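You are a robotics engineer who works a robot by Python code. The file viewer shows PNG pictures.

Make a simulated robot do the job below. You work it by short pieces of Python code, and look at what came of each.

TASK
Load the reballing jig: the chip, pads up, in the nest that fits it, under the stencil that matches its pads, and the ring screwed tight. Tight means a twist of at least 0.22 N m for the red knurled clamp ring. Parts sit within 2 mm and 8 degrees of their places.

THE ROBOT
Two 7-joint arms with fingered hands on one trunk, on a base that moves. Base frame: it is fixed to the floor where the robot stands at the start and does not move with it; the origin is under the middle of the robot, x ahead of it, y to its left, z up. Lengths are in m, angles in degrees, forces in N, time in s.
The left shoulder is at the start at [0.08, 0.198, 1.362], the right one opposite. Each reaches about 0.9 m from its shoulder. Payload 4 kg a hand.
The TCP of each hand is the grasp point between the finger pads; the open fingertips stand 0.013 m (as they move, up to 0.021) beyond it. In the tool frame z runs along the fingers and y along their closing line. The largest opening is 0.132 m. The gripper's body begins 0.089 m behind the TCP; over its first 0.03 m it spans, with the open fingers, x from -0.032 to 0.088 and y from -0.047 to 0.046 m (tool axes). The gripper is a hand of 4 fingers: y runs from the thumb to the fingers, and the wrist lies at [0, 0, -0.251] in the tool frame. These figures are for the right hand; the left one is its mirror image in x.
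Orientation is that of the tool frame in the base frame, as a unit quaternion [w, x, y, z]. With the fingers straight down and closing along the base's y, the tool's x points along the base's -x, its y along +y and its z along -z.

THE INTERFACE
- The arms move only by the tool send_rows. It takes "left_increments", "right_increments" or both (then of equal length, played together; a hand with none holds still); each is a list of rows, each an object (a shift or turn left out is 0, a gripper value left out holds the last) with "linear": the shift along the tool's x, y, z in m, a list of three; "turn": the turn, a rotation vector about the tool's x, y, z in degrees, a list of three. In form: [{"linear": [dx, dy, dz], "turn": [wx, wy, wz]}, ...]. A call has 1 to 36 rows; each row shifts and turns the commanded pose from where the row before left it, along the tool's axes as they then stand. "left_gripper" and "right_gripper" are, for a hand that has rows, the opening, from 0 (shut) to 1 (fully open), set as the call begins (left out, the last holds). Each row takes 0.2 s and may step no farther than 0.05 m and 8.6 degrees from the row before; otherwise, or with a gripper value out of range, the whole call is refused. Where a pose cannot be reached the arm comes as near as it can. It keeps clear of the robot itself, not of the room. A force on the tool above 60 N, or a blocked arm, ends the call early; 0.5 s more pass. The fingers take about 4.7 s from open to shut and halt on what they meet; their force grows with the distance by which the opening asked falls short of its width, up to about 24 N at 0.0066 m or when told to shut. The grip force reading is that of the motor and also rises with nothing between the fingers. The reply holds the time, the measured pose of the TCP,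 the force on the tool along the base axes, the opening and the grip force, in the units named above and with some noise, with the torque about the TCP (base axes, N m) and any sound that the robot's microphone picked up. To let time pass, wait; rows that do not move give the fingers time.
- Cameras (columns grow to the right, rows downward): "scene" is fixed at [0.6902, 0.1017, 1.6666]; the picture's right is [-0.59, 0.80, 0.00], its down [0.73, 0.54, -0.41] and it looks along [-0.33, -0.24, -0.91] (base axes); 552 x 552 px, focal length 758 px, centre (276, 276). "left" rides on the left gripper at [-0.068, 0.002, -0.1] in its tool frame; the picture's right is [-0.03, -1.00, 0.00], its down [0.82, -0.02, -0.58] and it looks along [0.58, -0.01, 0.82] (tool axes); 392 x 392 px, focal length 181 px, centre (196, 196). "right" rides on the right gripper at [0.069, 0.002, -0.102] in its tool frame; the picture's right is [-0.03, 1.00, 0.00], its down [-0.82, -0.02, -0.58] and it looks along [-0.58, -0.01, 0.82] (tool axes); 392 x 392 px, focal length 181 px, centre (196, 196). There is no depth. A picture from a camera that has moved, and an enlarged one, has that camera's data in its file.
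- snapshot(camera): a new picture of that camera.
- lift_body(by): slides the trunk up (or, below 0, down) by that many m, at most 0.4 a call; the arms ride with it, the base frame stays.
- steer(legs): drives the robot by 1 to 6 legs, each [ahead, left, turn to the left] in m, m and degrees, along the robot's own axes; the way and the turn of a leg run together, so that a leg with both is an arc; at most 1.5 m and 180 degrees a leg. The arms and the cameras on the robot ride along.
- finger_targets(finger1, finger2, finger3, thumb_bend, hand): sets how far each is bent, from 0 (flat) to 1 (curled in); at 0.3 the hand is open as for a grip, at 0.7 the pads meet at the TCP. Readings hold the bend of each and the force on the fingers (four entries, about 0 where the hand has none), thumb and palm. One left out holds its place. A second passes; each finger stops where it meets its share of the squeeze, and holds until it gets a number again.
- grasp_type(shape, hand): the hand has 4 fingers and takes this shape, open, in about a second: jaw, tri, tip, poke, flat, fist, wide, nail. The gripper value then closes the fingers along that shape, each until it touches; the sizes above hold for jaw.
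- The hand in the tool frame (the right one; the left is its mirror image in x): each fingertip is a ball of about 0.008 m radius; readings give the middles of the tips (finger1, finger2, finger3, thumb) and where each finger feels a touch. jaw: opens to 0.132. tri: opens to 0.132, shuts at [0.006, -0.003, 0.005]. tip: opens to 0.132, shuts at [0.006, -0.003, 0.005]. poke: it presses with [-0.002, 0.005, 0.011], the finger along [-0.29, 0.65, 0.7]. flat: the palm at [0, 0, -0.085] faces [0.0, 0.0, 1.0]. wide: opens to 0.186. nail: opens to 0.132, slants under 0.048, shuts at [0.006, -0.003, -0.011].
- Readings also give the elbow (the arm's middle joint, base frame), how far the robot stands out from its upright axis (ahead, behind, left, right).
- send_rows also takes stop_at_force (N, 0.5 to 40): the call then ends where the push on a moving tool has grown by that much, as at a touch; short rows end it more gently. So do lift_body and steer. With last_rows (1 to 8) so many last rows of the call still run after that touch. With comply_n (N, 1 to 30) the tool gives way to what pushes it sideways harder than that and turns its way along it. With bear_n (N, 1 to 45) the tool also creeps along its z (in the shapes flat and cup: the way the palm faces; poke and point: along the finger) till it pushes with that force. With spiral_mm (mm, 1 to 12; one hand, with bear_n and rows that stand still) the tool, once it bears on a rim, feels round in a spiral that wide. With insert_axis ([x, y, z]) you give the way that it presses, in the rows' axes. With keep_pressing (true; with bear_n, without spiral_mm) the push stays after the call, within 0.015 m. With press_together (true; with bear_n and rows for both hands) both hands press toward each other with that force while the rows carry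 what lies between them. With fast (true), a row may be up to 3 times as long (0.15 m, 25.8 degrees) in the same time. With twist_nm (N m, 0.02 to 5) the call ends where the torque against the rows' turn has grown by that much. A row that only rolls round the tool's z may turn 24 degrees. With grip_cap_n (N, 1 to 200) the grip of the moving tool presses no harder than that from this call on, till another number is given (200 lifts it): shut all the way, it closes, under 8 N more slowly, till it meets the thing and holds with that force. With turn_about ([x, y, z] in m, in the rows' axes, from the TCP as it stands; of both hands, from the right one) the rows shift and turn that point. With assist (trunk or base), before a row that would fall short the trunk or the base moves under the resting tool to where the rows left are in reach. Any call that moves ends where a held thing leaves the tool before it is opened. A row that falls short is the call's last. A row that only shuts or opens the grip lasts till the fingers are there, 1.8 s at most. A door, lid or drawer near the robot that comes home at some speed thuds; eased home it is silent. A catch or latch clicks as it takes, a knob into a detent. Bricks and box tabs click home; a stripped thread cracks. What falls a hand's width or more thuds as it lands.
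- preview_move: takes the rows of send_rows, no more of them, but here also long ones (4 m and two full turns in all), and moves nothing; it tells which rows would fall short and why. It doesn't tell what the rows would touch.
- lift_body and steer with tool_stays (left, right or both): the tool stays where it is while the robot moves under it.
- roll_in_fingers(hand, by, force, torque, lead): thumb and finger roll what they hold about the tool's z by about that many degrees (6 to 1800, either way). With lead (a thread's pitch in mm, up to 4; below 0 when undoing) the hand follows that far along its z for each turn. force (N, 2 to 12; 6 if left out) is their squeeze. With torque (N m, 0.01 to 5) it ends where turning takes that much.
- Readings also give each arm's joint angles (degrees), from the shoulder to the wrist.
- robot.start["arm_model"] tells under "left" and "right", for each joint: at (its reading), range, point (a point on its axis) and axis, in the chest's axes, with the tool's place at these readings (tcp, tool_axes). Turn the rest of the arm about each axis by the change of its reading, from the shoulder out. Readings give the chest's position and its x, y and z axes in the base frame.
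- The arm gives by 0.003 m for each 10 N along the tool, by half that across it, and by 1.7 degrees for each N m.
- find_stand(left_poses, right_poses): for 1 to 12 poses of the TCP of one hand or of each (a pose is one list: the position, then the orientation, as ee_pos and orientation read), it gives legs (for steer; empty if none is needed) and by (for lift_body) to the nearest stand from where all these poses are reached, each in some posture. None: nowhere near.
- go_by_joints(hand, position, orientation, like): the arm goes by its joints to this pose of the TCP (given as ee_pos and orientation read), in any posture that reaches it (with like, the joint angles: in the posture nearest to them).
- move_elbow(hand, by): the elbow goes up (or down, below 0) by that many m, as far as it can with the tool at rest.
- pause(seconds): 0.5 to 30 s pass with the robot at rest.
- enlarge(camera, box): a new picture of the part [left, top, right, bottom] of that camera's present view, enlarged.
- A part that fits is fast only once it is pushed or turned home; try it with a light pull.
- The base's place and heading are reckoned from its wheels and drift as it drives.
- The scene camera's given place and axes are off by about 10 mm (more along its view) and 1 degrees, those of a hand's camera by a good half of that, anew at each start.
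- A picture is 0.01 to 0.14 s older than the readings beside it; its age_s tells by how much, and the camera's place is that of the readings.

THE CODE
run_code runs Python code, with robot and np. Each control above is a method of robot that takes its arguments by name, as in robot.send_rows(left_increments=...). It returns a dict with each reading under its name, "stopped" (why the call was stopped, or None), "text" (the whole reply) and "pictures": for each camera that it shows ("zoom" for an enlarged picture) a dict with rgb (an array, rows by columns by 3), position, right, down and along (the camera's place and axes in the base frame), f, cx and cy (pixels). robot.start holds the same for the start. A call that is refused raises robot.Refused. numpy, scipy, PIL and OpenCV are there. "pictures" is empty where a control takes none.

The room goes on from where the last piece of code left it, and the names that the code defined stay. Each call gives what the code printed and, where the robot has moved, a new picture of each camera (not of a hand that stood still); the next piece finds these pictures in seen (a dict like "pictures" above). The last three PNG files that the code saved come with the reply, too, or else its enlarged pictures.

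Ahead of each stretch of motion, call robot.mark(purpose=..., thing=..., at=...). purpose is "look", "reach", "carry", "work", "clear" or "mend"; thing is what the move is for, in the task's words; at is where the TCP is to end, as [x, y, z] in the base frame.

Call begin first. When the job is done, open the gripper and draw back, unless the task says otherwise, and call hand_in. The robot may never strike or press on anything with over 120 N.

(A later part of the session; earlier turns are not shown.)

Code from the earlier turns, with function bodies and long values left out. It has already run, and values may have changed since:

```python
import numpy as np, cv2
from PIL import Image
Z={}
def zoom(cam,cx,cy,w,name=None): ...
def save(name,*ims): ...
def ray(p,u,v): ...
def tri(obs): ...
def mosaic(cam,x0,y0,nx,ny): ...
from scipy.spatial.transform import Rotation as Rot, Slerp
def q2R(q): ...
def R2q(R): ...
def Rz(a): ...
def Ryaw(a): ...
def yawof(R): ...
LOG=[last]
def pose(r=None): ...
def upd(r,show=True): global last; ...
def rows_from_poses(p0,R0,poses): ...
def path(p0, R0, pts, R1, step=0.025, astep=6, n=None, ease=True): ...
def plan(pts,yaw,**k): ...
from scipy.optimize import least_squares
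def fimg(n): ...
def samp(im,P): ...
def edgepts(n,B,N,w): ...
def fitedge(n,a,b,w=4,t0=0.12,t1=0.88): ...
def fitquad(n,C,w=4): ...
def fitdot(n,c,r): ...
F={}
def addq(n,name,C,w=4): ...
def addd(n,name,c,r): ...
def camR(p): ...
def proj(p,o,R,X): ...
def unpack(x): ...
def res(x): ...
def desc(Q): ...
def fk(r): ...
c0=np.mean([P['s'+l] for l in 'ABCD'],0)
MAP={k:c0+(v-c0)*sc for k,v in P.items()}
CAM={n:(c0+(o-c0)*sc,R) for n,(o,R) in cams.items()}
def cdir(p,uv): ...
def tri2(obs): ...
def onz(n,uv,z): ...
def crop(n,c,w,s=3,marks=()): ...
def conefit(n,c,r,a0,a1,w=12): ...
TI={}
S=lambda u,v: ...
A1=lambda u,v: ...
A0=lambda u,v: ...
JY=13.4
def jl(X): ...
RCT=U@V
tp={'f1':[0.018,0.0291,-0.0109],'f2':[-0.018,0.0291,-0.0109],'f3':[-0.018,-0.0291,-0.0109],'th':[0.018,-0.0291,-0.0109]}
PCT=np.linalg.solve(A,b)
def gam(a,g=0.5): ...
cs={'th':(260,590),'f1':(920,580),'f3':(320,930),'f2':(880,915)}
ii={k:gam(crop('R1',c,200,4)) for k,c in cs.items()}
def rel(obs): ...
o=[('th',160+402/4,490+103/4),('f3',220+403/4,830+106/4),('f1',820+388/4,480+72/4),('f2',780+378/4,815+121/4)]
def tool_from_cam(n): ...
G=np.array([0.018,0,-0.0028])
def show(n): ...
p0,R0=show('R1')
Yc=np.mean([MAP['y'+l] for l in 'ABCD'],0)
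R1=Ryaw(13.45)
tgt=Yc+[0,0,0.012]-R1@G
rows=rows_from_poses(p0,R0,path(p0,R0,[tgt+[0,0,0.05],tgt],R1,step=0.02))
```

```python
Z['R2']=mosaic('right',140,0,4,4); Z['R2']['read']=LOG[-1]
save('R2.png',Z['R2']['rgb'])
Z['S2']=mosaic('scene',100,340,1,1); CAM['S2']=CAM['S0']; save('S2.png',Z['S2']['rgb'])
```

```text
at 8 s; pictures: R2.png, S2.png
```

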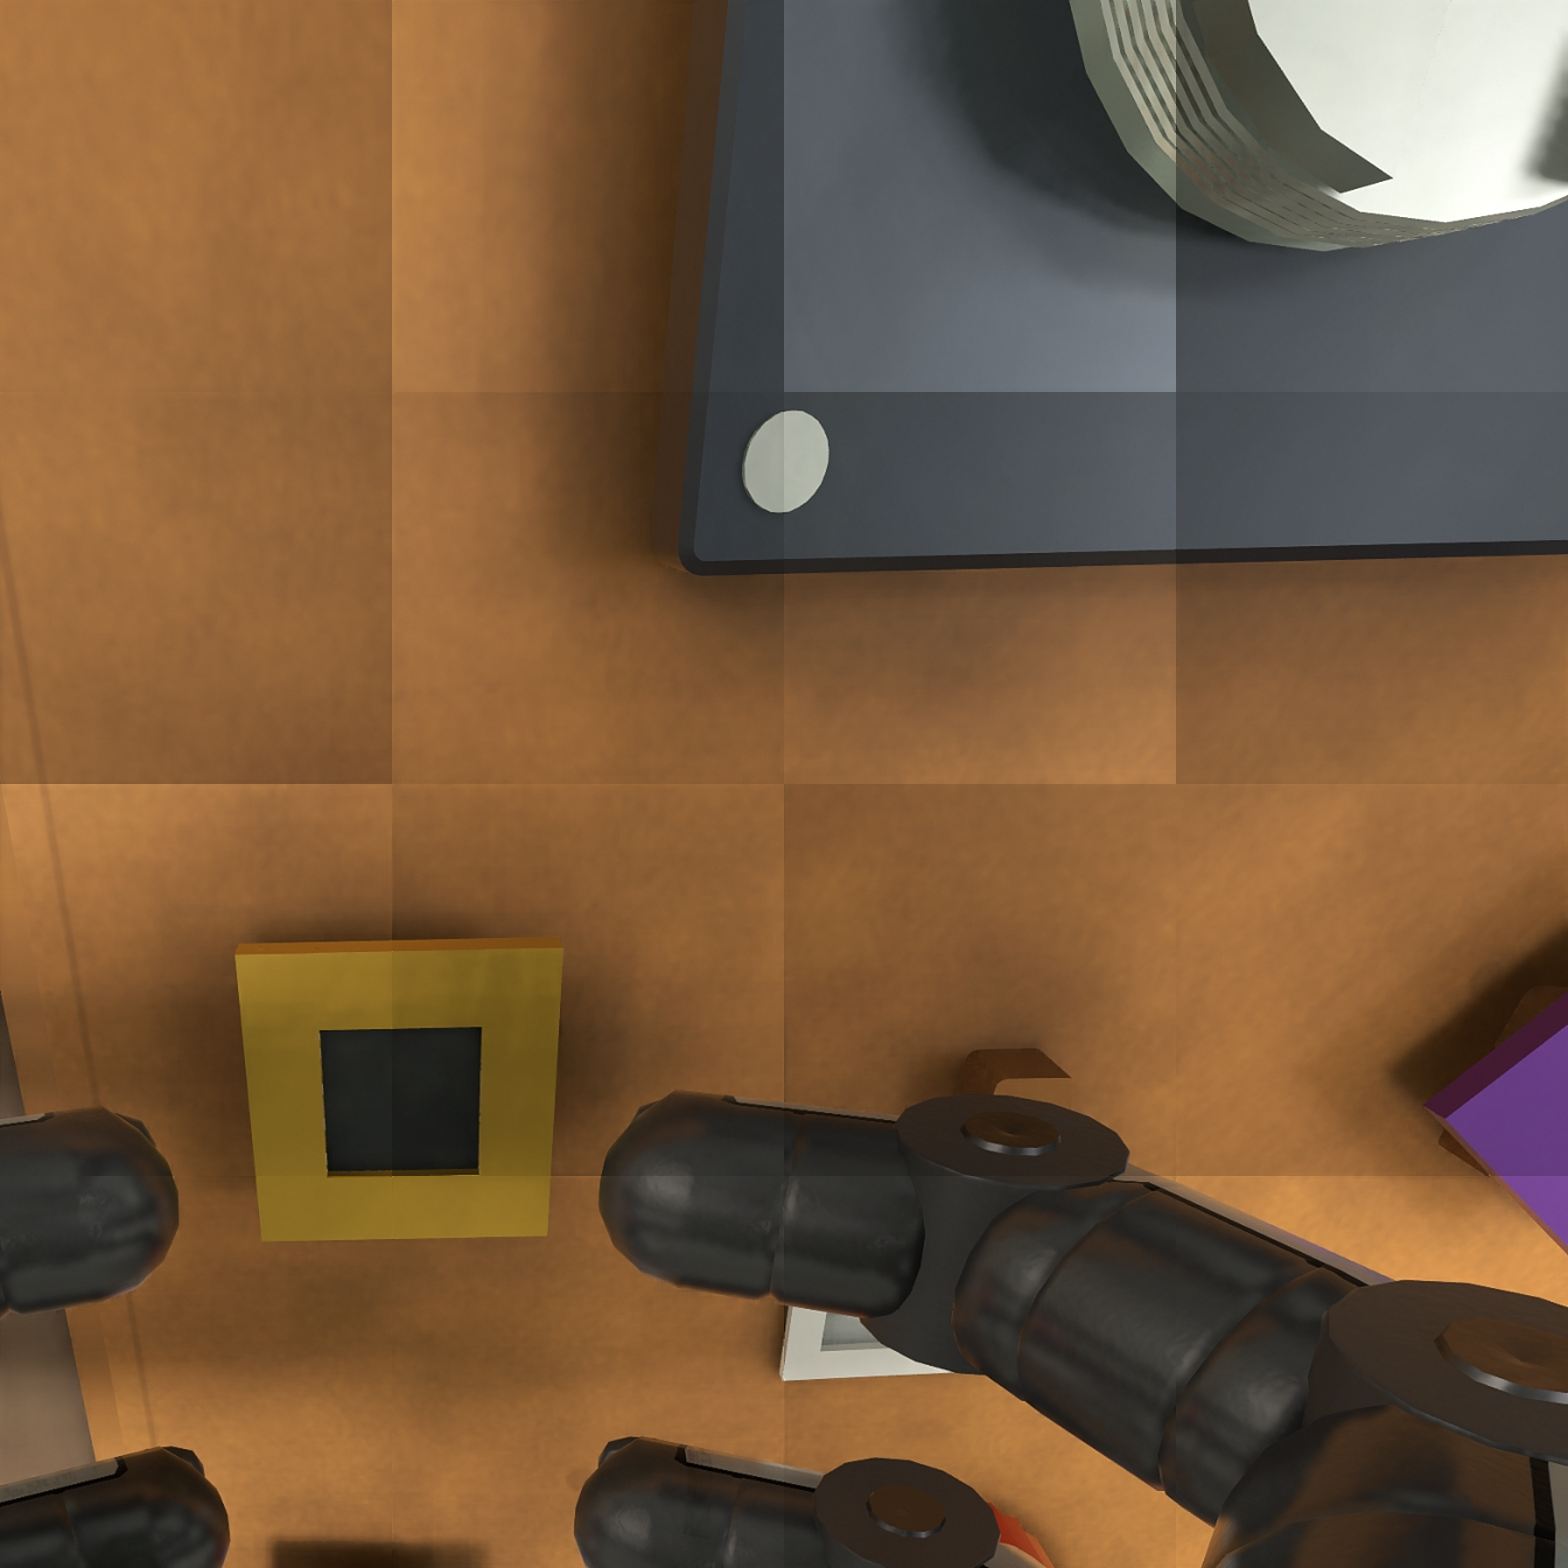

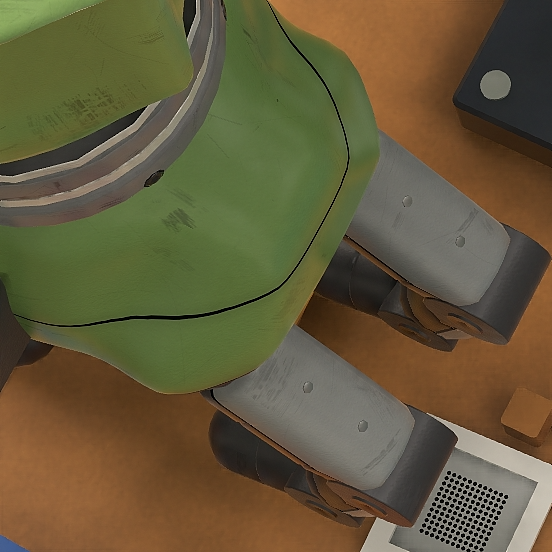

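```python
def full(name,ny=6):
    base=robot.snapshot(camera='right')['pictures']['right']['rgb'].astype(float)
    m=mosaic('right',0,0,7,ny); a=m['rgb'].astype(np.float32)
    for j in range(ny):
        for i in range(7):
            t=a[j*392:(j+1)*392,i*392:(i+1)*392]; b=base[j*56:(j+1)*56,i*56:(i+1)*56]
            t*= (b.mean((0,1))/t.mean((0,1))).astype(np.float32)
    m['rgb']=np.clip(a,0,255).astype(np.uint8); m['read']=LOG[-1]; Z[name]=m
    for k in Z: Z[k].pop('fl',None)
    return m
def pnp(n,obs,init=None,prior=None):
    X=np.array([MAP[k] if isinstance(k,str) else k for k,_ in obs]);U=np.array([u for _,u in obs])
    o0,R0=init or (Z[n]['position'],camR(Z[n]))
    f=lambda x:(proj(Z[n],o0+x[:3],Rot.from_rotvec(x[3:]).as_matrix()@R0,X)-U).ravel()
    s=least_squares(f,np.zeros(6),x_scale=1e-3,loss='soft_l1')
    CAM[n]=(o0+s.x[:3],Rot.from_rotvec(s.x[3:]).as_matrix()@R0)
    return s.fun.reshape(-1,2).round(1)
full('R2')
off=np.array([980,0])
F['R2']={}
addq('R2','y',np.array([(235,954),(564,948),(547,1237),(261,1242)])+off,3)
addq('R2','yi',np.array([(320,1031),(482,1027),(479,1174),(328,1177)])+off,3)
a=np.linspace(0,2*np.pi,48,endpoint=False)
addd('R2','sD',np.array([786,461])+off,47)
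F['R2']['wD']=np.array([782,1381.5])+off; F['R2']['pA']=np.array([1445,1118.])+off
F['R1']['pA']=np.array([1015.5,814.]);F['R0']['pA']=np.array([574.5,489.])
print(pnp('R2',[(k,v) for k,v in F['R2'].items() if k in MAP]))
addq('R2','b',proj(Z['R2'],*CAM['R2'],np.array([MAP['b'+l] for l in 'ABCD'])),4)
print(list(F['R2']));print(pnp('R2',[(k,v) for k,v in F['R2'].items() if k in MAP]))
p,R=show('R2');print(jl(Yc))
print(Z['R2']['position']-CAM['R2'][0],Z['R1']['position']-CAM['R1'][0],Z['R0']['position']-CAM['R0'][0])
def circ(n,X,r,k=40):
    o,Rc=CAM[n];d=(X-o)/np.linalg.norm(X-o);u=np.cross(d,[1,0,0]);u/=np.linalg.norm(u);v=np.cross(d,u);a=np.linspace(0,2*np.pi,k,endpoint=False)
    return proj(Z[n],o,Rc,X+r*(np.outer(np.cos(a),u)+np.outer(np.sin(a),v)))
tips=np.array([[0.018,0.0248,-0.0115],[-0.018,0.0248,-0.0115],[-0.018,-0.0248,-0.0115],[0.018,-0.0248,-0.0115]])
save('a1.png',crop('S2',(320,380),280,3,np.vstack([circ('S2',p+R@t,0.008) for t in tips[:2]])),crop('R2',(1370,1400),840,1,np.vstack([circ('R2',p+R@t,0.008) for t in tips])))
```

```text
R2 y 1.0; R2 yi 1.5; R2 sD [0.1 0.6]; [[-0.3 -0.6]
 [ 0.7  0. ]
 [ 0.2  0.2]
 [-0.  -0.2]
 [-1.  -0.3]
 [ 0.3  0.4]
 [ 0.7 -0.8]
 [-0.4  0.9]
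 [-0.2  0.4]
 [ 0.1 -0.2]]
R2 b 0.9; ['yA', 'yB', 'yC', 'yD', 'yiA', 'yiB', 'yiC', 'yiD', 'sD', 'wD', 'pA', 'bA', 'bB', 'bC', 'bD']
[[-0.3 -0.5]
 [ 0.7 -0. ]
 [ 0.2  0.2]
 [-0.1 -0. ]
 [-1.  -0.3]
 [ 0.4  0.4]
 [ 0.7 -0.8]
 [-0.4  1. ]
 [-0.1  0.4]
 [-0.3 -0.5]
 [-0.2 -0.6]
 [ 0.2  0.4]
 [ 0.4  0.7]
 [ 0.  -0.3]]
R2 tcp [ 0.603  -0.1713  0.8194] yaw 13.59 zax [ 0.0027 -0.0037 -1.    ] pinch [ 0.5855 -0.1756  0.8222] local [ 84.73 -64.66  11.26]
[ 85.76 -63.88  -2.71]
[ 0.0012 -0.0012  0.0013] [0.0014 0.0007 0.0009] [0.0015 0.     0.0019]
at 8 s; pictures: a1.png
```

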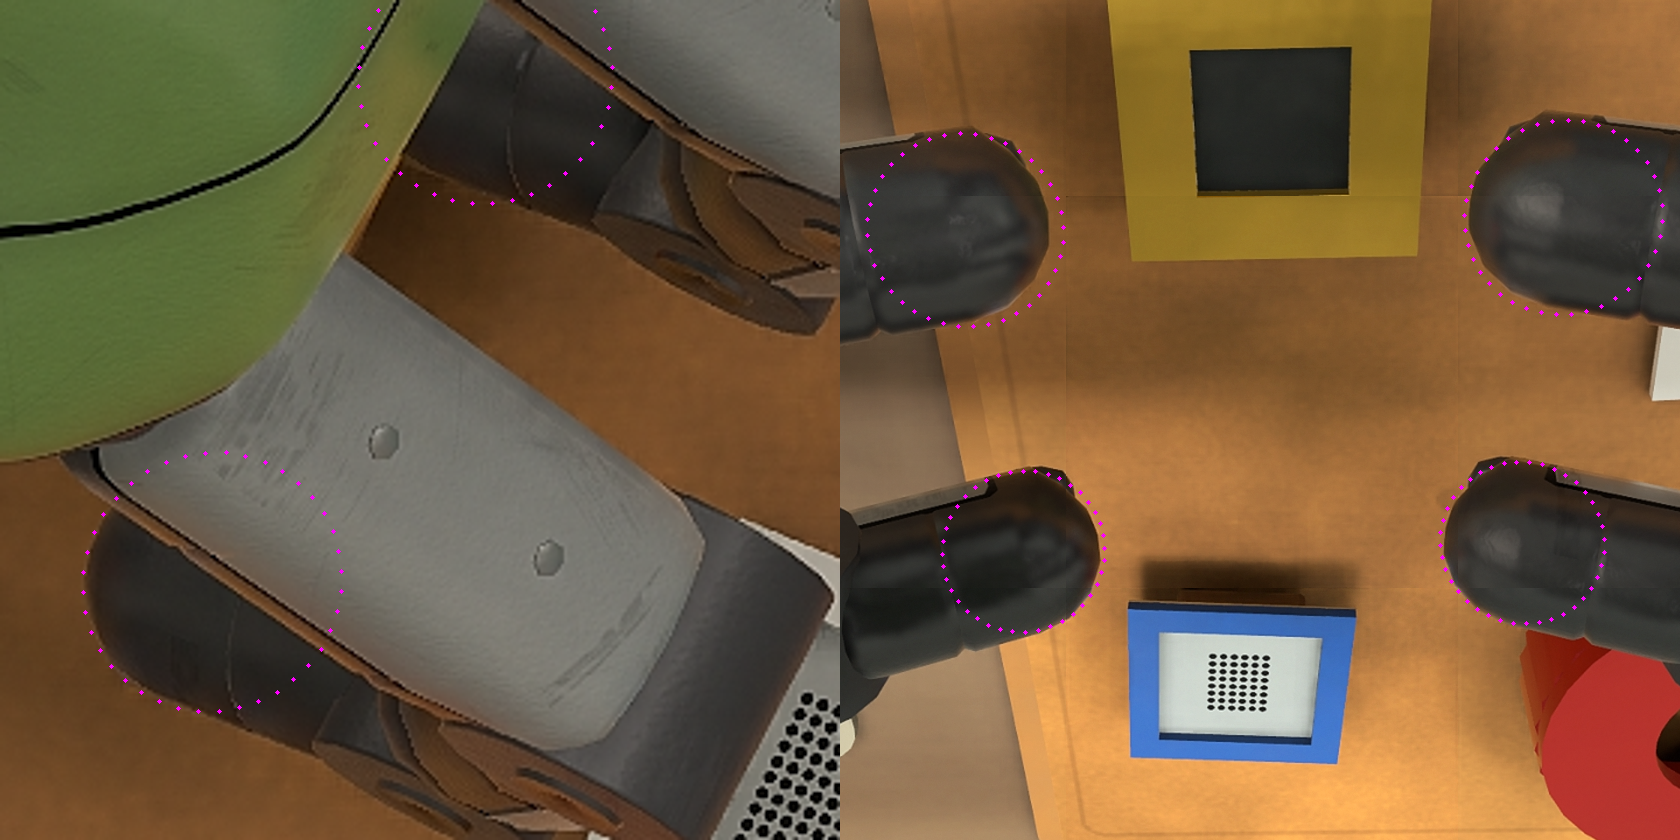

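```python
MAP['pA']=tri2([(n,*F[n]['pA']) for n in ['S0','R0','R1','R2']])[0]
def L2W(v): return c0+Rz(JY)@(np.array(v,float)/1000)
def predict(n):
    return Z[n]['position']-[0.0014,0,0.0014], camR(Z[n])@(camR(Z['R2']).T@CAM['R2'][1])
def track(n,ref,pts,hw=30,sr=35,thr=0.8):
    out=[]
    for k in pts:
        X=MAP[k] if isinstance(k,str) else k
        u=proj(Z[n],*CAM[n],X); ui=np.round(u).astype(int); H,W=Z[n]['rgb'].shape[:2]
        if min(ui[0],ui[1],W-ui[0],H-ui[1])<hw+sr+1: continue
        gx,gy=np.meshgrid(np.arange(-hw,hw)+0.5+ui[0],np.arange(-hw,hw)+0.5+ui[1])
        Q=proj(Z[ref],*CAM[ref],onz(n,np.stack([gx,gy],-1),X[2])).astype(np.float32)-0.5
        T=cv2.remap(Z[ref]['rgb'],Q[...,0],Q[...,1],cv2.INTER_CUBIC)
        Sx=Z[n]['rgb'][ui[1]-hw-sr:ui[1]+hw+sr,ui[0]-hw-sr:ui[0]+hw+sr]
        M=cv2.matchTemplate(Sx,T,cv2.TM_CCOEFF_NORMED);_,mx,_,(a,b)=cv2.minMaxLoc(M)
        if mx<thr or min(a,b)<1 or max(a,b)>2*sr-1: continue
        da=0.5*(M[b,a-1]-M[b,a+1])/(M[b,a-1]-2*mx+M[b,a+1]);db=0.5*(M[b-1,a]-M[b+1,a])/(M[b-1,a]-2*mx+M[b+1,a])
        out.append((k,u+[a+da-sr,b+db-sr]))
    return out
def goto(n,pinch,yaw,g=None,via=(),G_=None,**k):
    p0,R0=tool_from_cam(n); R1=Ryaw(yaw) if np.isscalar(yaw) else yaw
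    tgt=np.array(pinch)-R1@(G if G_ is None else G_)
    return rows_from_poses(p0,R0,path(p0,R0,[v(p0,tgt) for v in via]+[tgt],R1,**k))
rows=goto('R2',Yc+Rz(JY)@[0,0.0003,-0.0015],13.45,n=4)
r=upd(robot.send_rows(right_increments=rows,stop_at_force=4))
full('R3');CAM['R3']=predict('R3')
ob=track('R3','R2',list(F['R2']));print([k for k,_ in ob]);print(pnp('R3',ob,CAM['R3']).T)
p,R=show('R3');print(jl(Yc))
save('a1.png',crop('R3',(1370,1200),600,1.5))
```

```text
Traceback (most recent call last):
  File "code18", line 25, in <module>
    rows=goto('R2',Yc+Rz(JY)@[0,0.0003,-0.0015],13.45,n=4)
TypeError: goto() got multiple values for argument 'n'
at 8 s; pictures: none, as the robot has not moved
```

```python
def goto(view,pinch,yaw,via=(),G_=None,**k):
    p0,R0=tool_from_cam(view); R1=Ryaw(yaw) if np.isscalar(yaw) else yaw
    tgt=np.array(pinch)-R1@(G if G_ is None else G_)
    return rows_from_poses(p0,R0,path(p0,R0,[v(p0,tgt) for v in via]+[tgt],R1,**k))
rows=goto('R2',Yc+Rz(JY)@[0,0.0003,-0.0015],13.45,n=4)
r=upd(robot.send_rows(right_increments=rows,stop_at_force=4))
full('R3');CAM['R3']=predict('R3')
ob=track('R3','R2',list(F['R2']));print([k for k,_ in ob]);print(pnp('R3',ob,CAM['R3']).T)
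p,R=show('R3');print(jl(Yc))
save('a1.png',crop('R3',(1370,1200),600,1.5))
```

```text
t 9.1 stopped None pos [ 0.6092 -0.1696  0.8104] yaw 13.67 zax [ 0.0062 -0.0013 -1.    ] F [0.0, -0.8, 0.0] T [-0.02, 0.01, -0.01] gap 0.0331 gf 0.1 ff [0.0, 0.1, 0.0, 0.0, 0.0, 0.1]
   tips [[0.018, 0.0248, -0.0117], [-0.0184, 0.0248, -0.0114], [-0.018, -0.0242, -0.0118], [0.0181, -0.0263, -0.0108]] joints [-3.0, 26.9, 21.7, 35.8, 148.6, 101.1, 48.1]
    ["right joints allow a turn about the tool's z of: [120.0, -220.0]"]
['yA', 'yB', 'yC', 'yD', 'yiA', 'yiB', 'yiC', 'yiD', 'wD', 'pA', 'bA', 'bB', 'bC', 'bD']
[[-0.1 -0.   0.2  0.1 -0.1 -0.1 -0.   0.3  0.4  0.  -0.3 -0.2 -0.2 -0.1]
 [ 0.3  0.6 -0.1 -0.   0.1 -0.  -0.4 -0.7  0.3 -0.4  0.1  0.4 -0.2 -0.2]]
R3 tcp [ 0.6043 -0.1699  0.8041] yaw 13.62 zax [ 0.0048 -0.0027 -1.    ] pinch [ 0.5868 -0.1741  0.8068] local [ 86.35 -63.56  -4.14]
[ 85.76 -63.88  -2.71]
at 9 s; pictures: scene, right, a1.png
```

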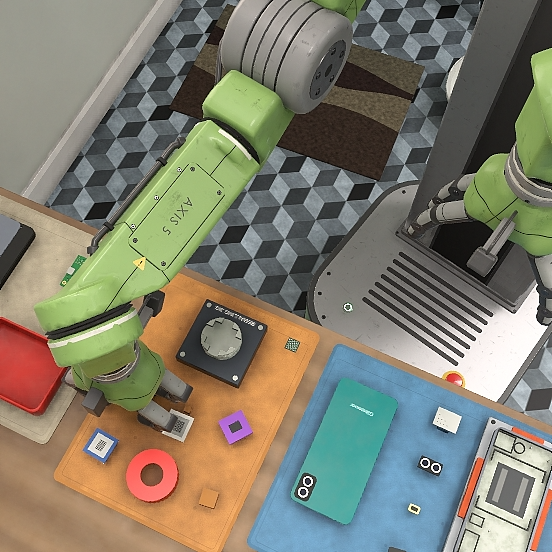

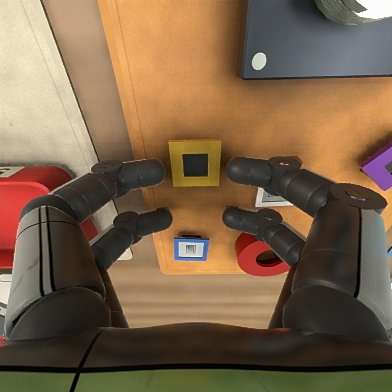

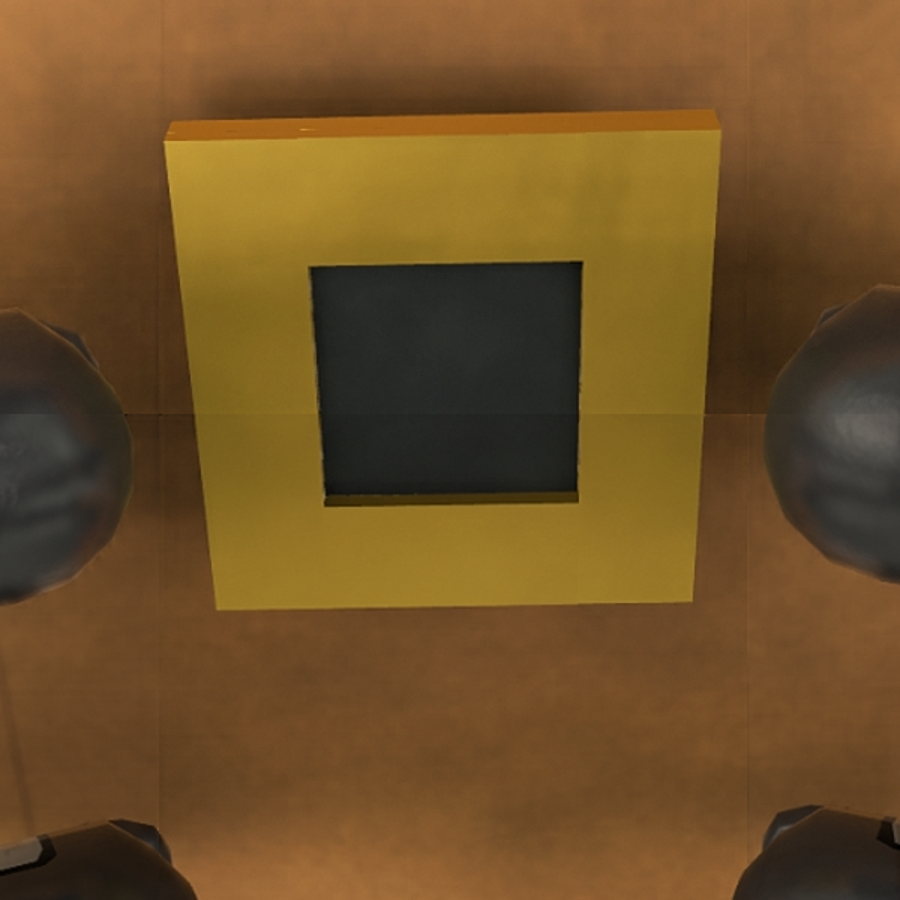

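```python
def shift(d,turn=0,n=1,frame=None):
    # d in mm, jig axes; turn about the vertical in degrees
    R=pose()[1]; v=R.T@(Rz(JY)@np.array(d,float)/1000)/n; w=R.T@np.array([0,0,turn])/n
    return [{'linear':[float(x) for x in v],'turn':[float(x) for x in w]} for _ in range(n)]
still=lambda n:[{'linear':[0,0,0]} for _ in range(n)]
r=upd(robot.send_rows(right_increments=shift([-0.5,0,-0.5])+still(7),right_gripper=0,grip_cap_n=5))
print(r['text'])
full('R4');CAM['R4']=predict('R4')
ob=track('R4','R2',['wD','pA','bA','bB','bC','bD','sD'],hw=45,thr=0.7);print([k for k,_ in ob]);print(pnp('R4',ob,CAM['R4']).T)
p,R=show('R4');print(jl(Yc))
save('a1.png',crop('R4',(1370,1250),800,1.3))
```

```text
t 12.4 stopped None pos [ 0.6088 -0.1709  0.8097] yaw 13.67 zax [ 0.0062 -0.0013 -1.    ] F [0.0, 0.7, 0.9] T [-0.01, 0.03, 0.0] gap 0.0 gf 4.9 ff [4.8, 0.0, 0.0, 0.0, 5.8, 0.0]
   tips [[0.0182, 0.007, -0.0101], [-0.0188, 0.0066, -0.0106], [-0.0183, -0.0054, -0.0115], [0.0182, -0.0106, -0.0109]] joints [-3.1, 26.9, 21.6, 35.7, 148.7, 101.0, 48.2]
    ['right_mean force: [-0.16, -0.15, 0.87]', 'right_touch: [[0.0182, 0.0017, -0.0044], -, -, [0.0174, -0.0058, -0.0027]]', "right joints allow a turn about the tool's z of: [120.0, -220.0]"]
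time_s: 12.4
left_ee_pos: [0.3097, 0.0714, 1.0132]
left_orientation: [-0.002, 0.0, 1.0, 0.0]
left_force: [0.3, 0.0, -0.3]
left_mean force: [0.1, 0.18, -0.24]
left_ft_torque: [-0.02, -0.01, 0.0]
left_finger_gap: 0.1318
left_grasp_force: 0.1
left_shape: jaw
left_bend: [0.3, 0.3, 0.3, 0.3]
left_finger forces: [0.1, 0.0, 0.1, 0.0, 0.1, 0.0]
left_fingertips: [[-0.0179, 0.0729, 0.0055], [0.0183, 0.0742, 0.0056], [0.0173, -0.0747, 0.005], [-0.018, -0.0746, 0.0048]]
left_joint angles: [-28.9, -62.3, 94.5, 84.4, 110.6, 158.7, -130.5]
left_elbow: [0.0583, 0.2127, 1.1611]
right_ee_pos: [0.6088, -0.1709, 0.8097]
right_orientation: [0.003, -0.119, 0.993, -0.001]
right_force: [0.0, 0.7, 0.9]
right_mean force: [-0.16, -0.15, 0.87]
right_ft_torque: [-0.01, 0.03, 0.0]
right_finger_gap: 0.0
right_grasp_force: 4.9
right_shape: nail
right_bend: [0.75, 0.75, 0.75, 0.59]
right_finger forces: [4.8, 0.0, 0.0, 0.0, 5.8, 0.0]
right_fingertips: [[0.0182, 0.007, -0.0101], [-0.0188, 0.0066, -0.0106], [-0.0183, -0.0054, -0.0115], [0.0182, -0.0106, -0.0109]]
right_touch: [[0.0182, 0.0017, -0.0044], -, -, [0.0174, -0.0058, -0.0027]]
right_joint angles: [-3.1, 26.9, 21.6, 35.7, 148.7, 101.0, 48.2]
right_elbow: [0.3038, -0.1853, 1.1292]
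right joints allow a turn about the tool's z of: [120.0, -220.0]
trunk travel left (down, up): [-0.772, 0.068]
robot x, y, heading: [0.0024, 0.0019, 0.0]
stands out: [0.664, 0.275, 0.346, 0.275]
chest position: [0.0031, -0.0009, 1.3626]
chest axes: [[1.0, 0.0, -0.0018], [0.0, 1.0, 0.0001], [0.0018, -0.0001, 1.0]]
['wD', 'pA', 'bA', 'bB', 'bC', 'bD', 'sD']
[[-0.2  0.2 -0.4  0.2 -0.1  0.   0.1]
 [ 0.2 -0.5 -0.4  0.2  0.2 -0.1  0.3]]
R4 tcp [ 0.6045 -0.1698  0.8034] yaw 13.60 zax [ 0.0045 -0.0044 -1.    ] pinch [ 0.587  -0.174   0.8062] local [ 86.56 -63.5   -4.78]
[ 85.76 -63.88  -2.71]
at 12 s; pictures: scene, right, a1.png
```

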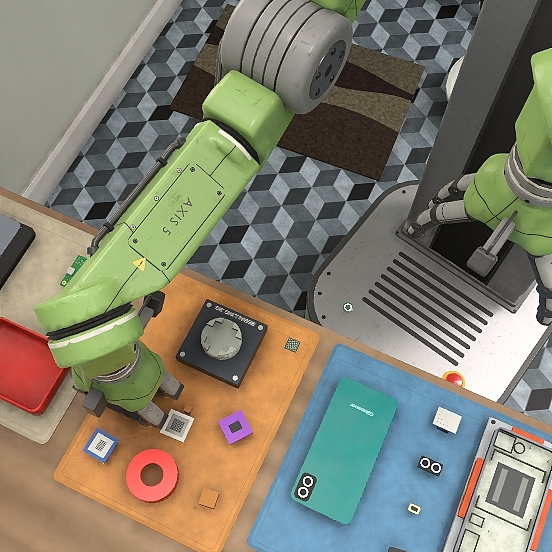

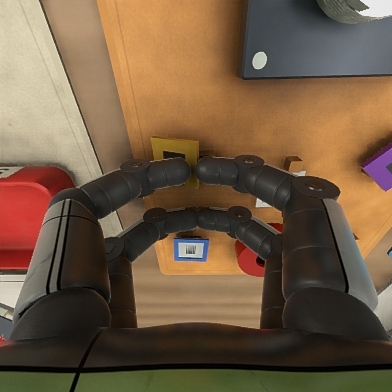

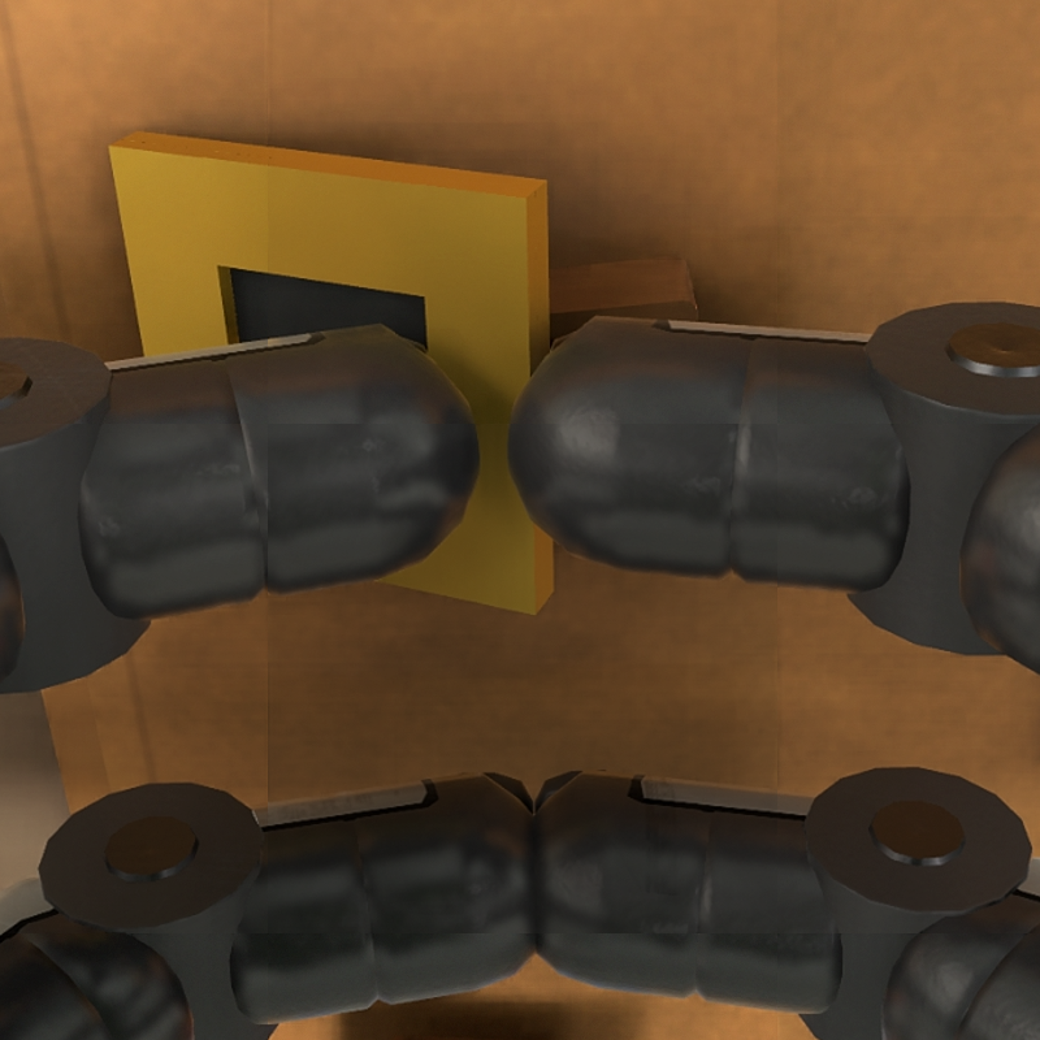

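```python
def objpose(view,X,U,p0,R0):
    X=np.array(X,float);U=np.array(U,float)
    f=lambda x:(proj(Z[view],*CAM[view],p0+x[:3]+X@(Rot.from_rotvec(x[3:]).as_matrix()@R0).T)-U).ravel()
    s=least_squares(f,np.zeros(6),x_scale=1e-3,loss='soft_l1')
    p=p0+s.x[:3];R=Rot.from_rotvec(s.x[3:]).as_matrix()@R0
    pt,Rt=tool_from_cam(view)
    print('obj local',jl(p),'rpy',Rot.from_matrix(Rz(-JY)@R).as_euler('xyz',degrees=True).round(2),'in tool',(Rt.T@(p-pt)*1000).round(2),'res',np.abs(s.fun).max().round(1))
    return p,R
sq=lambda h,z=0:np.array([[-h,-h,z],[-h,h,z],[h,h,z],[h,-h,z]])
U=np.array([(110,147),(528,198),(535,614),(137,131),(547,181),(553,592),(218,265),(425,297)])/1.3+[970,850]
X=np.vstack([sq(0.015)[:3],sq(0.015,-0.003)[:3],sq(0.00775)[:2]])
pn,Rn=objpose('R4',X,U,Yc+[0,-0.01,-0.003],Rz(JY)@Rot.from_euler('x',20,degrees=True).as_matrix())
print(jl(pn+sq(0.015)@Rn.T),jl(pn+sq(0.015,-0.003)@Rn.T))
print('in tool',((pn+sq(0.015)@Rn.T-p)@R*1000).round(1),((pn+sq(0.00775)@Rn.T-p)@R*1000).round(1))
print('ped top corner',jl(onz('R4',np.array([694,302])/1.3+[970,850],Yc[2]-0.003)),'bottom',jl(onz('R4',np.array([686,259])/1.3+[970,850],0.7963)))
Z['S4']=mosaic('scene',100,340,1,1); CAM['S4']=CAM['S0']; save('S4.png',Z['S4']['rgb'])
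save('a1.png',gam(crop('R4',(1350,1150),260,3.5),0.6),gam(crop('R4',(1380,1500),260,3.5),0.6))
```

```text
obj local [ 85.61 -76.75  -5.36] rpy [22.7   0.24  0.07] in tool [ 19.   -13.24  -2.15] res 1.1
[[ 70.6  -90.6  -11.09]
 [ 70.61 -62.93   0.49]
 [100.61 -62.89   0.37]
 [100.6  -90.56 -11.21]] [[ 70.59 -89.44 -13.86]
 [ 70.6  -61.77  -2.28]
 [100.6  -61.73  -2.4 ]
 [100.59 -89.41 -13.98]]
in tool [[ 34.1 -27.    3.6]
 [ 33.9   0.6  -8.1]
 [  3.9   0.5  -7.9]
 [  4.1 -27.1   3.8]] [[ 26.8 -20.4   0.8]
 [ 26.7  -6.1  -5.2]
 [ 11.2  -6.1  -5.1]
 [ 11.3 -20.4   0.9]]
ped top corner [ 80.01 -52.07  -5.71] bottom [ 80.51 -51.91 -14.65]
at 12 s; pictures: S4.png, a1.png
```

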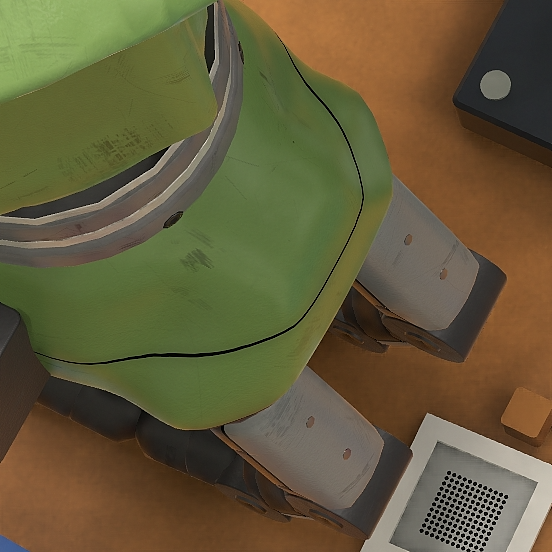

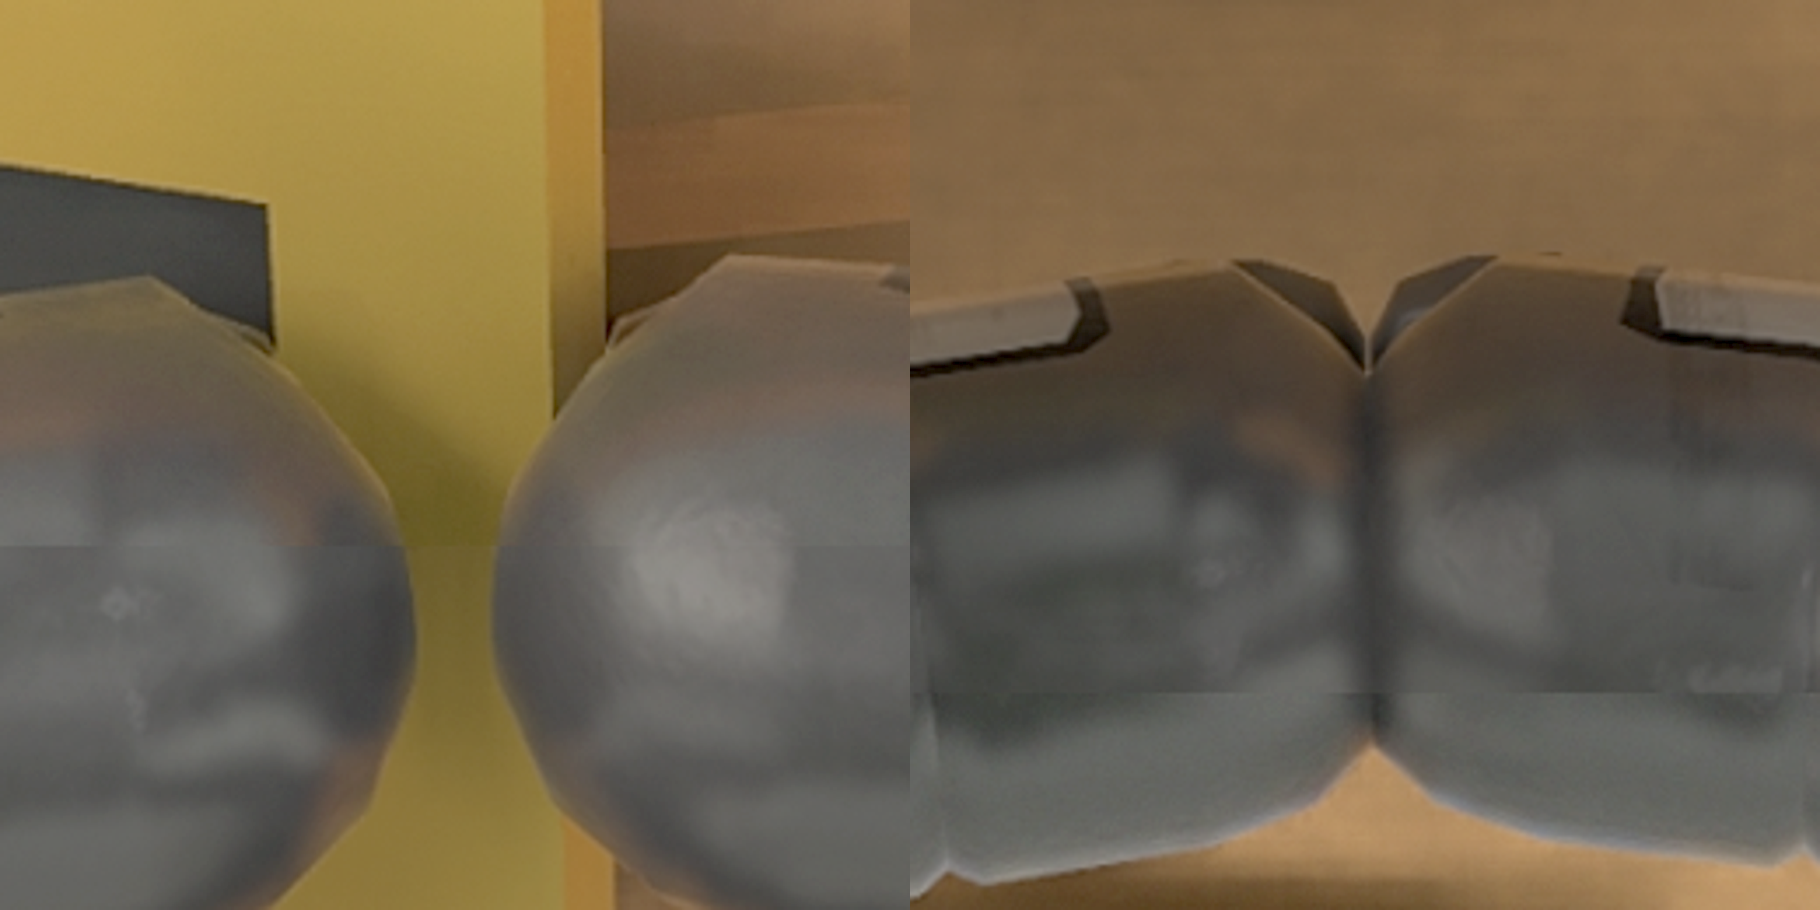

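```python
robot.mark(purpose='mend',thing='yellow nest',at=[0.605,-0.156,0.815])
r=upd(robot.send_rows(right_increments=shift([0,14.5,5.7],n=5),stop_at_force=6))
def loc(name,ref,keys,**k):
    full(name);CAM[name]=predict(name)
    for it in range(2):
        ob=track(name,ref,keys,**k); e=pnp(name,ob,CAM[name])
    print([k if isinstance(k,str) else '.' for k,_ in ob]);print(e.T)
    return show(name)
p,R=loc('R5','R2',['wD','pA','bA','bB','bC','bD','sD'],hw=45,thr=0.7)
save('a1.png',crop('R5',(1370,1250),800,1.3))
```

```text
t 13.9 stopped None pos [ 0.6051 -0.155   0.815 ] yaw 13.67 zax [ 0.0064 -0.0033 -1.    ] F [-0.5, -0.2, 0.1] T [-0.01, 0.01, 0.05] gap 0.0 gf 5.1 ff [5.2, 0.0, 0.0, 0.0, 6.5, 0.0]
   tips [[0.0182, 0.007, -0.0101], [-0.0188, 0.0066, -0.0106], [-0.0183, -0.0054, -0.0115], [0.0182, -0.0106, -0.0109]] joints [-4.7, 25.4, 23.2, 37.1, 147.7, 103.0, 49.0]
    ['right_touch: [[0.0187, 0.0008, -0.0042], -, -, [0.0193, -0.006, -0.003]]', "right joints allow a turn about the tool's z of: [120.0, -220.0]"]
['wD', 'pA', 'bB', 'bC', 'bD', 'sD']
[[-0.2 -0.2 -0.5  0.4  0.6  0.1]
 [ 0.2  0.2 -0.1  0.1 -0.  -0.2]]
R5 tcp [ 0.601  -0.1553  0.8089] yaw 13.55 zax [ 0.0045 -0.0055 -1.    ] pinch [ 0.5835 -0.1595  0.8117] local [ 86.51 -48.6    0.73]
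at 14 s; pictures: scene, right, a1.png
```

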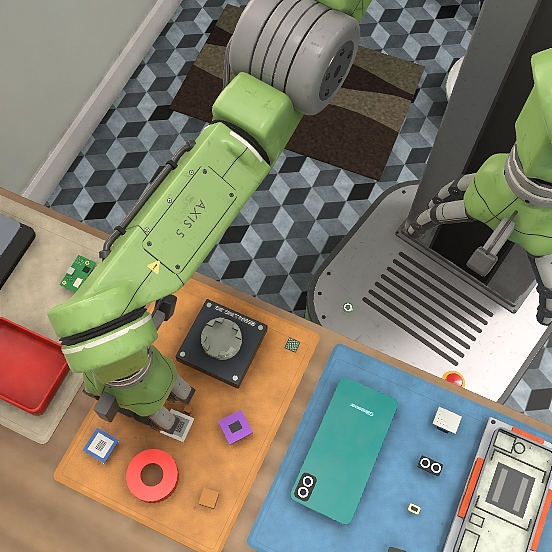

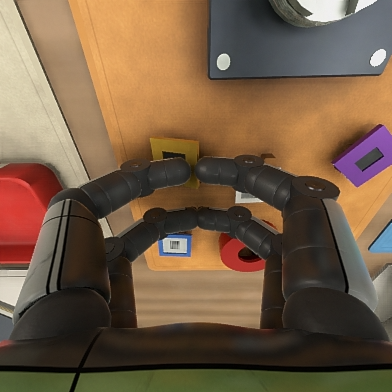

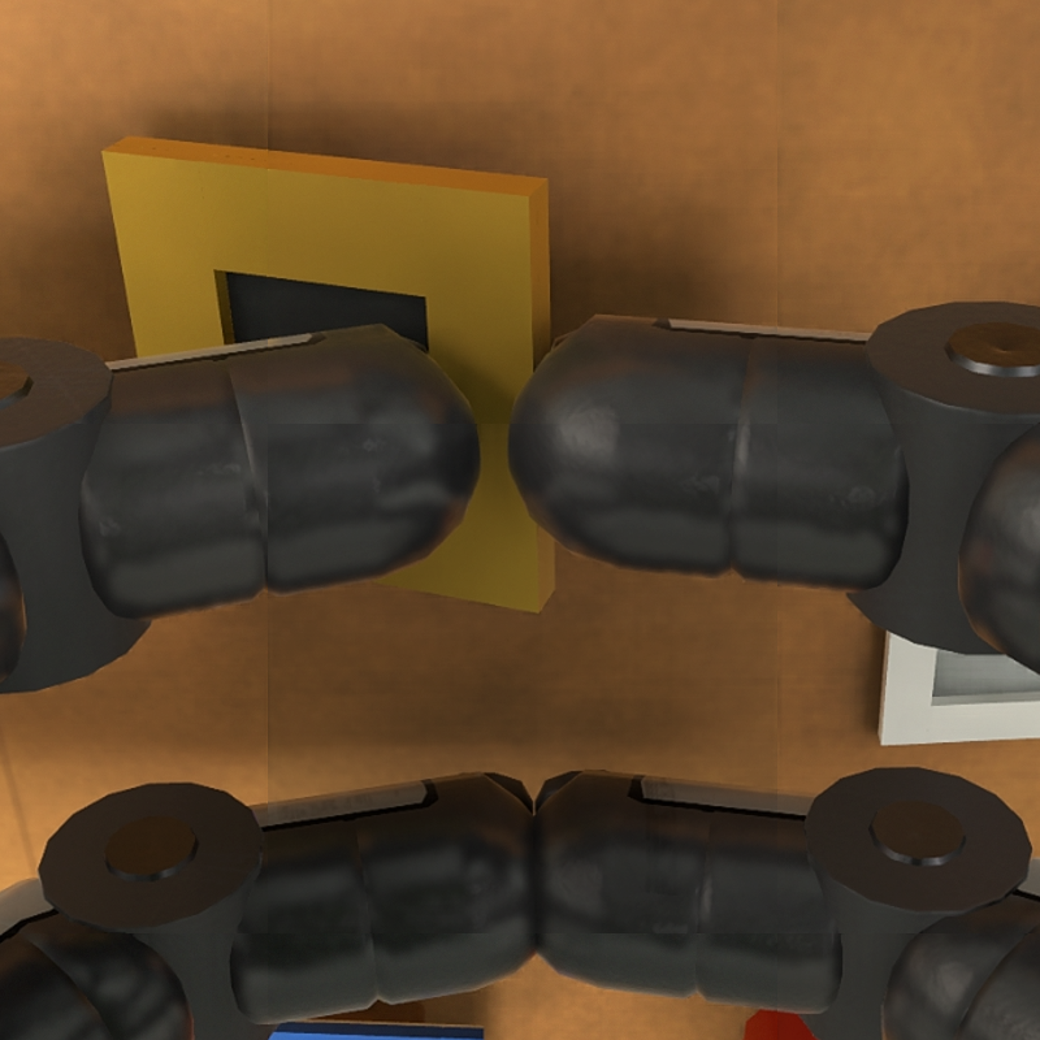

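```python
robot.mark(purpose='mend',thing='yellow nest',at=[0.608,-0.167,0.815])
r=upd(robot.send_rows(right_increments=still(4)+shift([-0.6,-12,0],n=5),right_gripper=0.040/0.132))
p,R=loc('R6','R2',['wD','pA','bA','bB','bC','bD','sD'],hw=45,thr=0.7)
save('a1.png',crop('R6',(1370,1250),800,1.3))
```

```text
t 17.5 stopped None pos [ 0.6056 -0.1683  0.8156] yaw 13.67 zax [ 0.0062 -0.0013 -1.    ] F [0.7, 1.2, 0.1] T [0.02, -0.01, 0.01] gap 0.0391 gf 0.0 ff [0.0, 0.0, 0.0, 0.0, 0.0, 0.0]
   tips [[0.0176, 0.028, -0.0104], [-0.0182, 0.0275, -0.0109], [-0.0182, -0.0283, -0.0114], [0.0176, -0.028, -0.0098]] joints [-3.2, 25.7, 23.1, 36.8, 147.9, 102.8, 47.6]
    ["right joints allow a turn about the tool's z of: [120.0, -220.0]"]
['wD', 'pA', 'bA', 'bB', 'bC', 'bD', 'sD']
[[-0.1 -0.1 -0.1 -0.   0.1  0.2  0.1]
 [ 0.7 -0.1 -0.1 -0.1 -0.  -0.1 -0.1]]
R6 tcp [ 0.603  -0.1677  0.8092] yaw 13.57 zax [ 0.0045 -0.0038 -1.    ] pinch [ 0.5855 -0.1719  0.812 ] local [ 85.54 -61.14   1.02]
at 18 s; pictures: scene, right, a1.png
```

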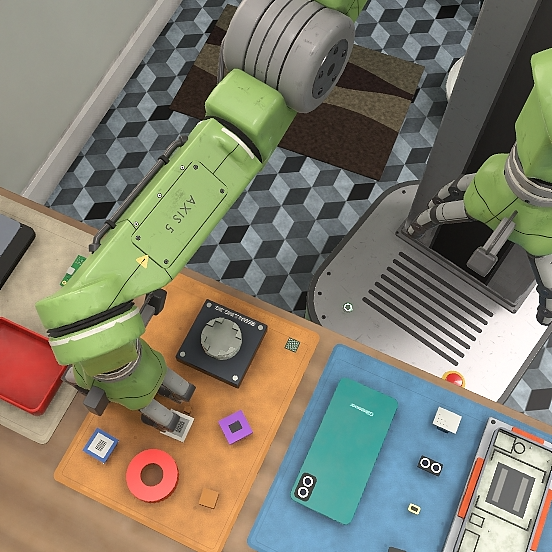

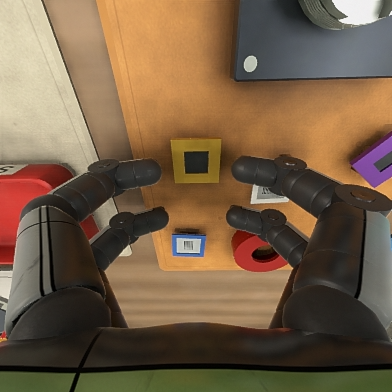

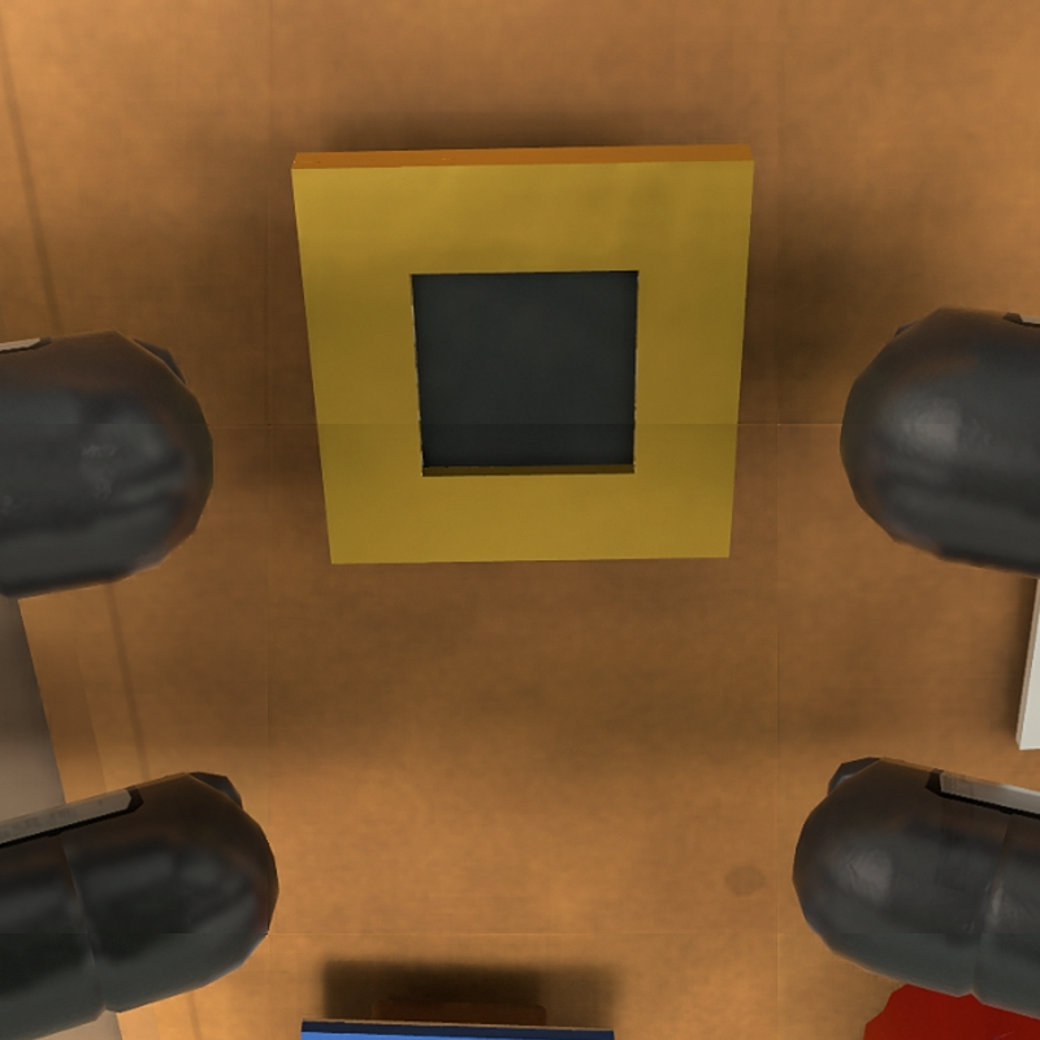

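```python
def nestpose(view,Uo,Ui,w=4):
    Qo=fitquad(view,Uo,w);Qi=fitquad(view,Ui,w)
    return objpose(view,np.vstack([sq(0.01503),sq(0.00775)]),np.vstack([Qo,Qi]),onz(view,Qo.mean(0),tool_from_cam(view)[0][2]),Rz(JY))
cc=lambda U:np.array(U)/1.3+[970,850]
pn,Rn=nestpose('R6',cc([(292,170),(754,160),(730,557),(331,563)]),cc([(411,274),(639,270),(634,473),(422,476)]))
l=jl(pn); assert abs(l[2]+2.7)<1 and abs(l[1]+61)<3
robot.mark(purpose='reach',thing='yellow nest',at=[0.606,-0.168,0.806])
rows=goto('R6',L2W([l[0]-0.2,l[1],-8.8]),13.5,n=3)
r=upd(robot.send_rows(right_increments=rows,stop_at_force=4))
r=upd(robot.send_rows(right_increments=still(5),right_gripper=0.018/0.132,grip_cap_n=4))
p,R=loc('R7','R2',['wD','pA','bA','bB','bC','bD','sD'],hw=45,thr=0.7)
save('a1.png',crop('R7',(1370,1250),800,1.3))
```

```text
obj local [ 85.61 -60.99  -2.82] rpy [-0.28 -0.13 -0.15] in tool [17.94  0.17  1.04] res 1.6
t 18.6 stopped None pos [ 0.6066 -0.1687  0.8053] yaw 13.67 zax [-0.0007  0.006  -1.    ] F [0.4, 0.8, 0.1] T [0.01, 0.0, 0.0] gap 0.0391 gf 0.0 ff [0.0, 0.0, 0.1, 0.0, 0.0, 0.0]
   tips [[0.0176, 0.028, -0.0104], [-0.0182, 0.0275, -0.0109], [-0.0182, -0.0283, -0.0114], [0.0176, -0.028, -0.0098]] joints [-3.1, 27.5, 20.6, 35.4, 149.4, 100.4, 48.6]
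    ["right joints allow a turn about the tool's z of: [120.0, -220.0]"]
t 20.6 stopped None pos [ 0.6087 -0.1676  0.8061] yaw 13.55 zax [-0.0005  0.004  -1.    ] F [0.8, -0.5, 2.7] T [-0.02, 0.03, -0.01] gap 0.0196 gf 4.2 ff [4.7, 0.0, 0.0, 0.1, 4.9, 0.0]
   tips [[0.0179, 0.0185, -0.0108], [-0.0176, 0.0123, -0.0134], [-0.0175, -0.0117, -0.0129], [0.0178, -0.0221, -0.0114]] joints [-3.1, 27.6, 20.7, 35.3, 149.3, 100.6, 48.4]
    ['right_mean force: [-0.03, -0.17, 1.06]', 'right_touch: [[0.0193, 0.0129, -0.0068], -, -, [0.0177, -0.0167, -0.0069]]', "right joints allow a turn about the tool's z of: [120.0, -220.0]"]
['wD', 'pA', 'bA', 'bB', 'bC', 'bD', 'sD']
[[-1.3  0.   0.   0.1  0.1  0.2  0.2]
 [14.3 -0.5 -0.3 -0.   0.1 -0.2 -0. ]]
R7 tcp [ 0.6028 -0.1675  0.8   ] yaw 13.60 zax [-0.0028  0.0015 -1.    ] pinch [ 0.5854 -0.1717  0.8028] local [ 85.46 -60.87  -8.13]
at 21 s; pictures: scene, right, a1.png
```

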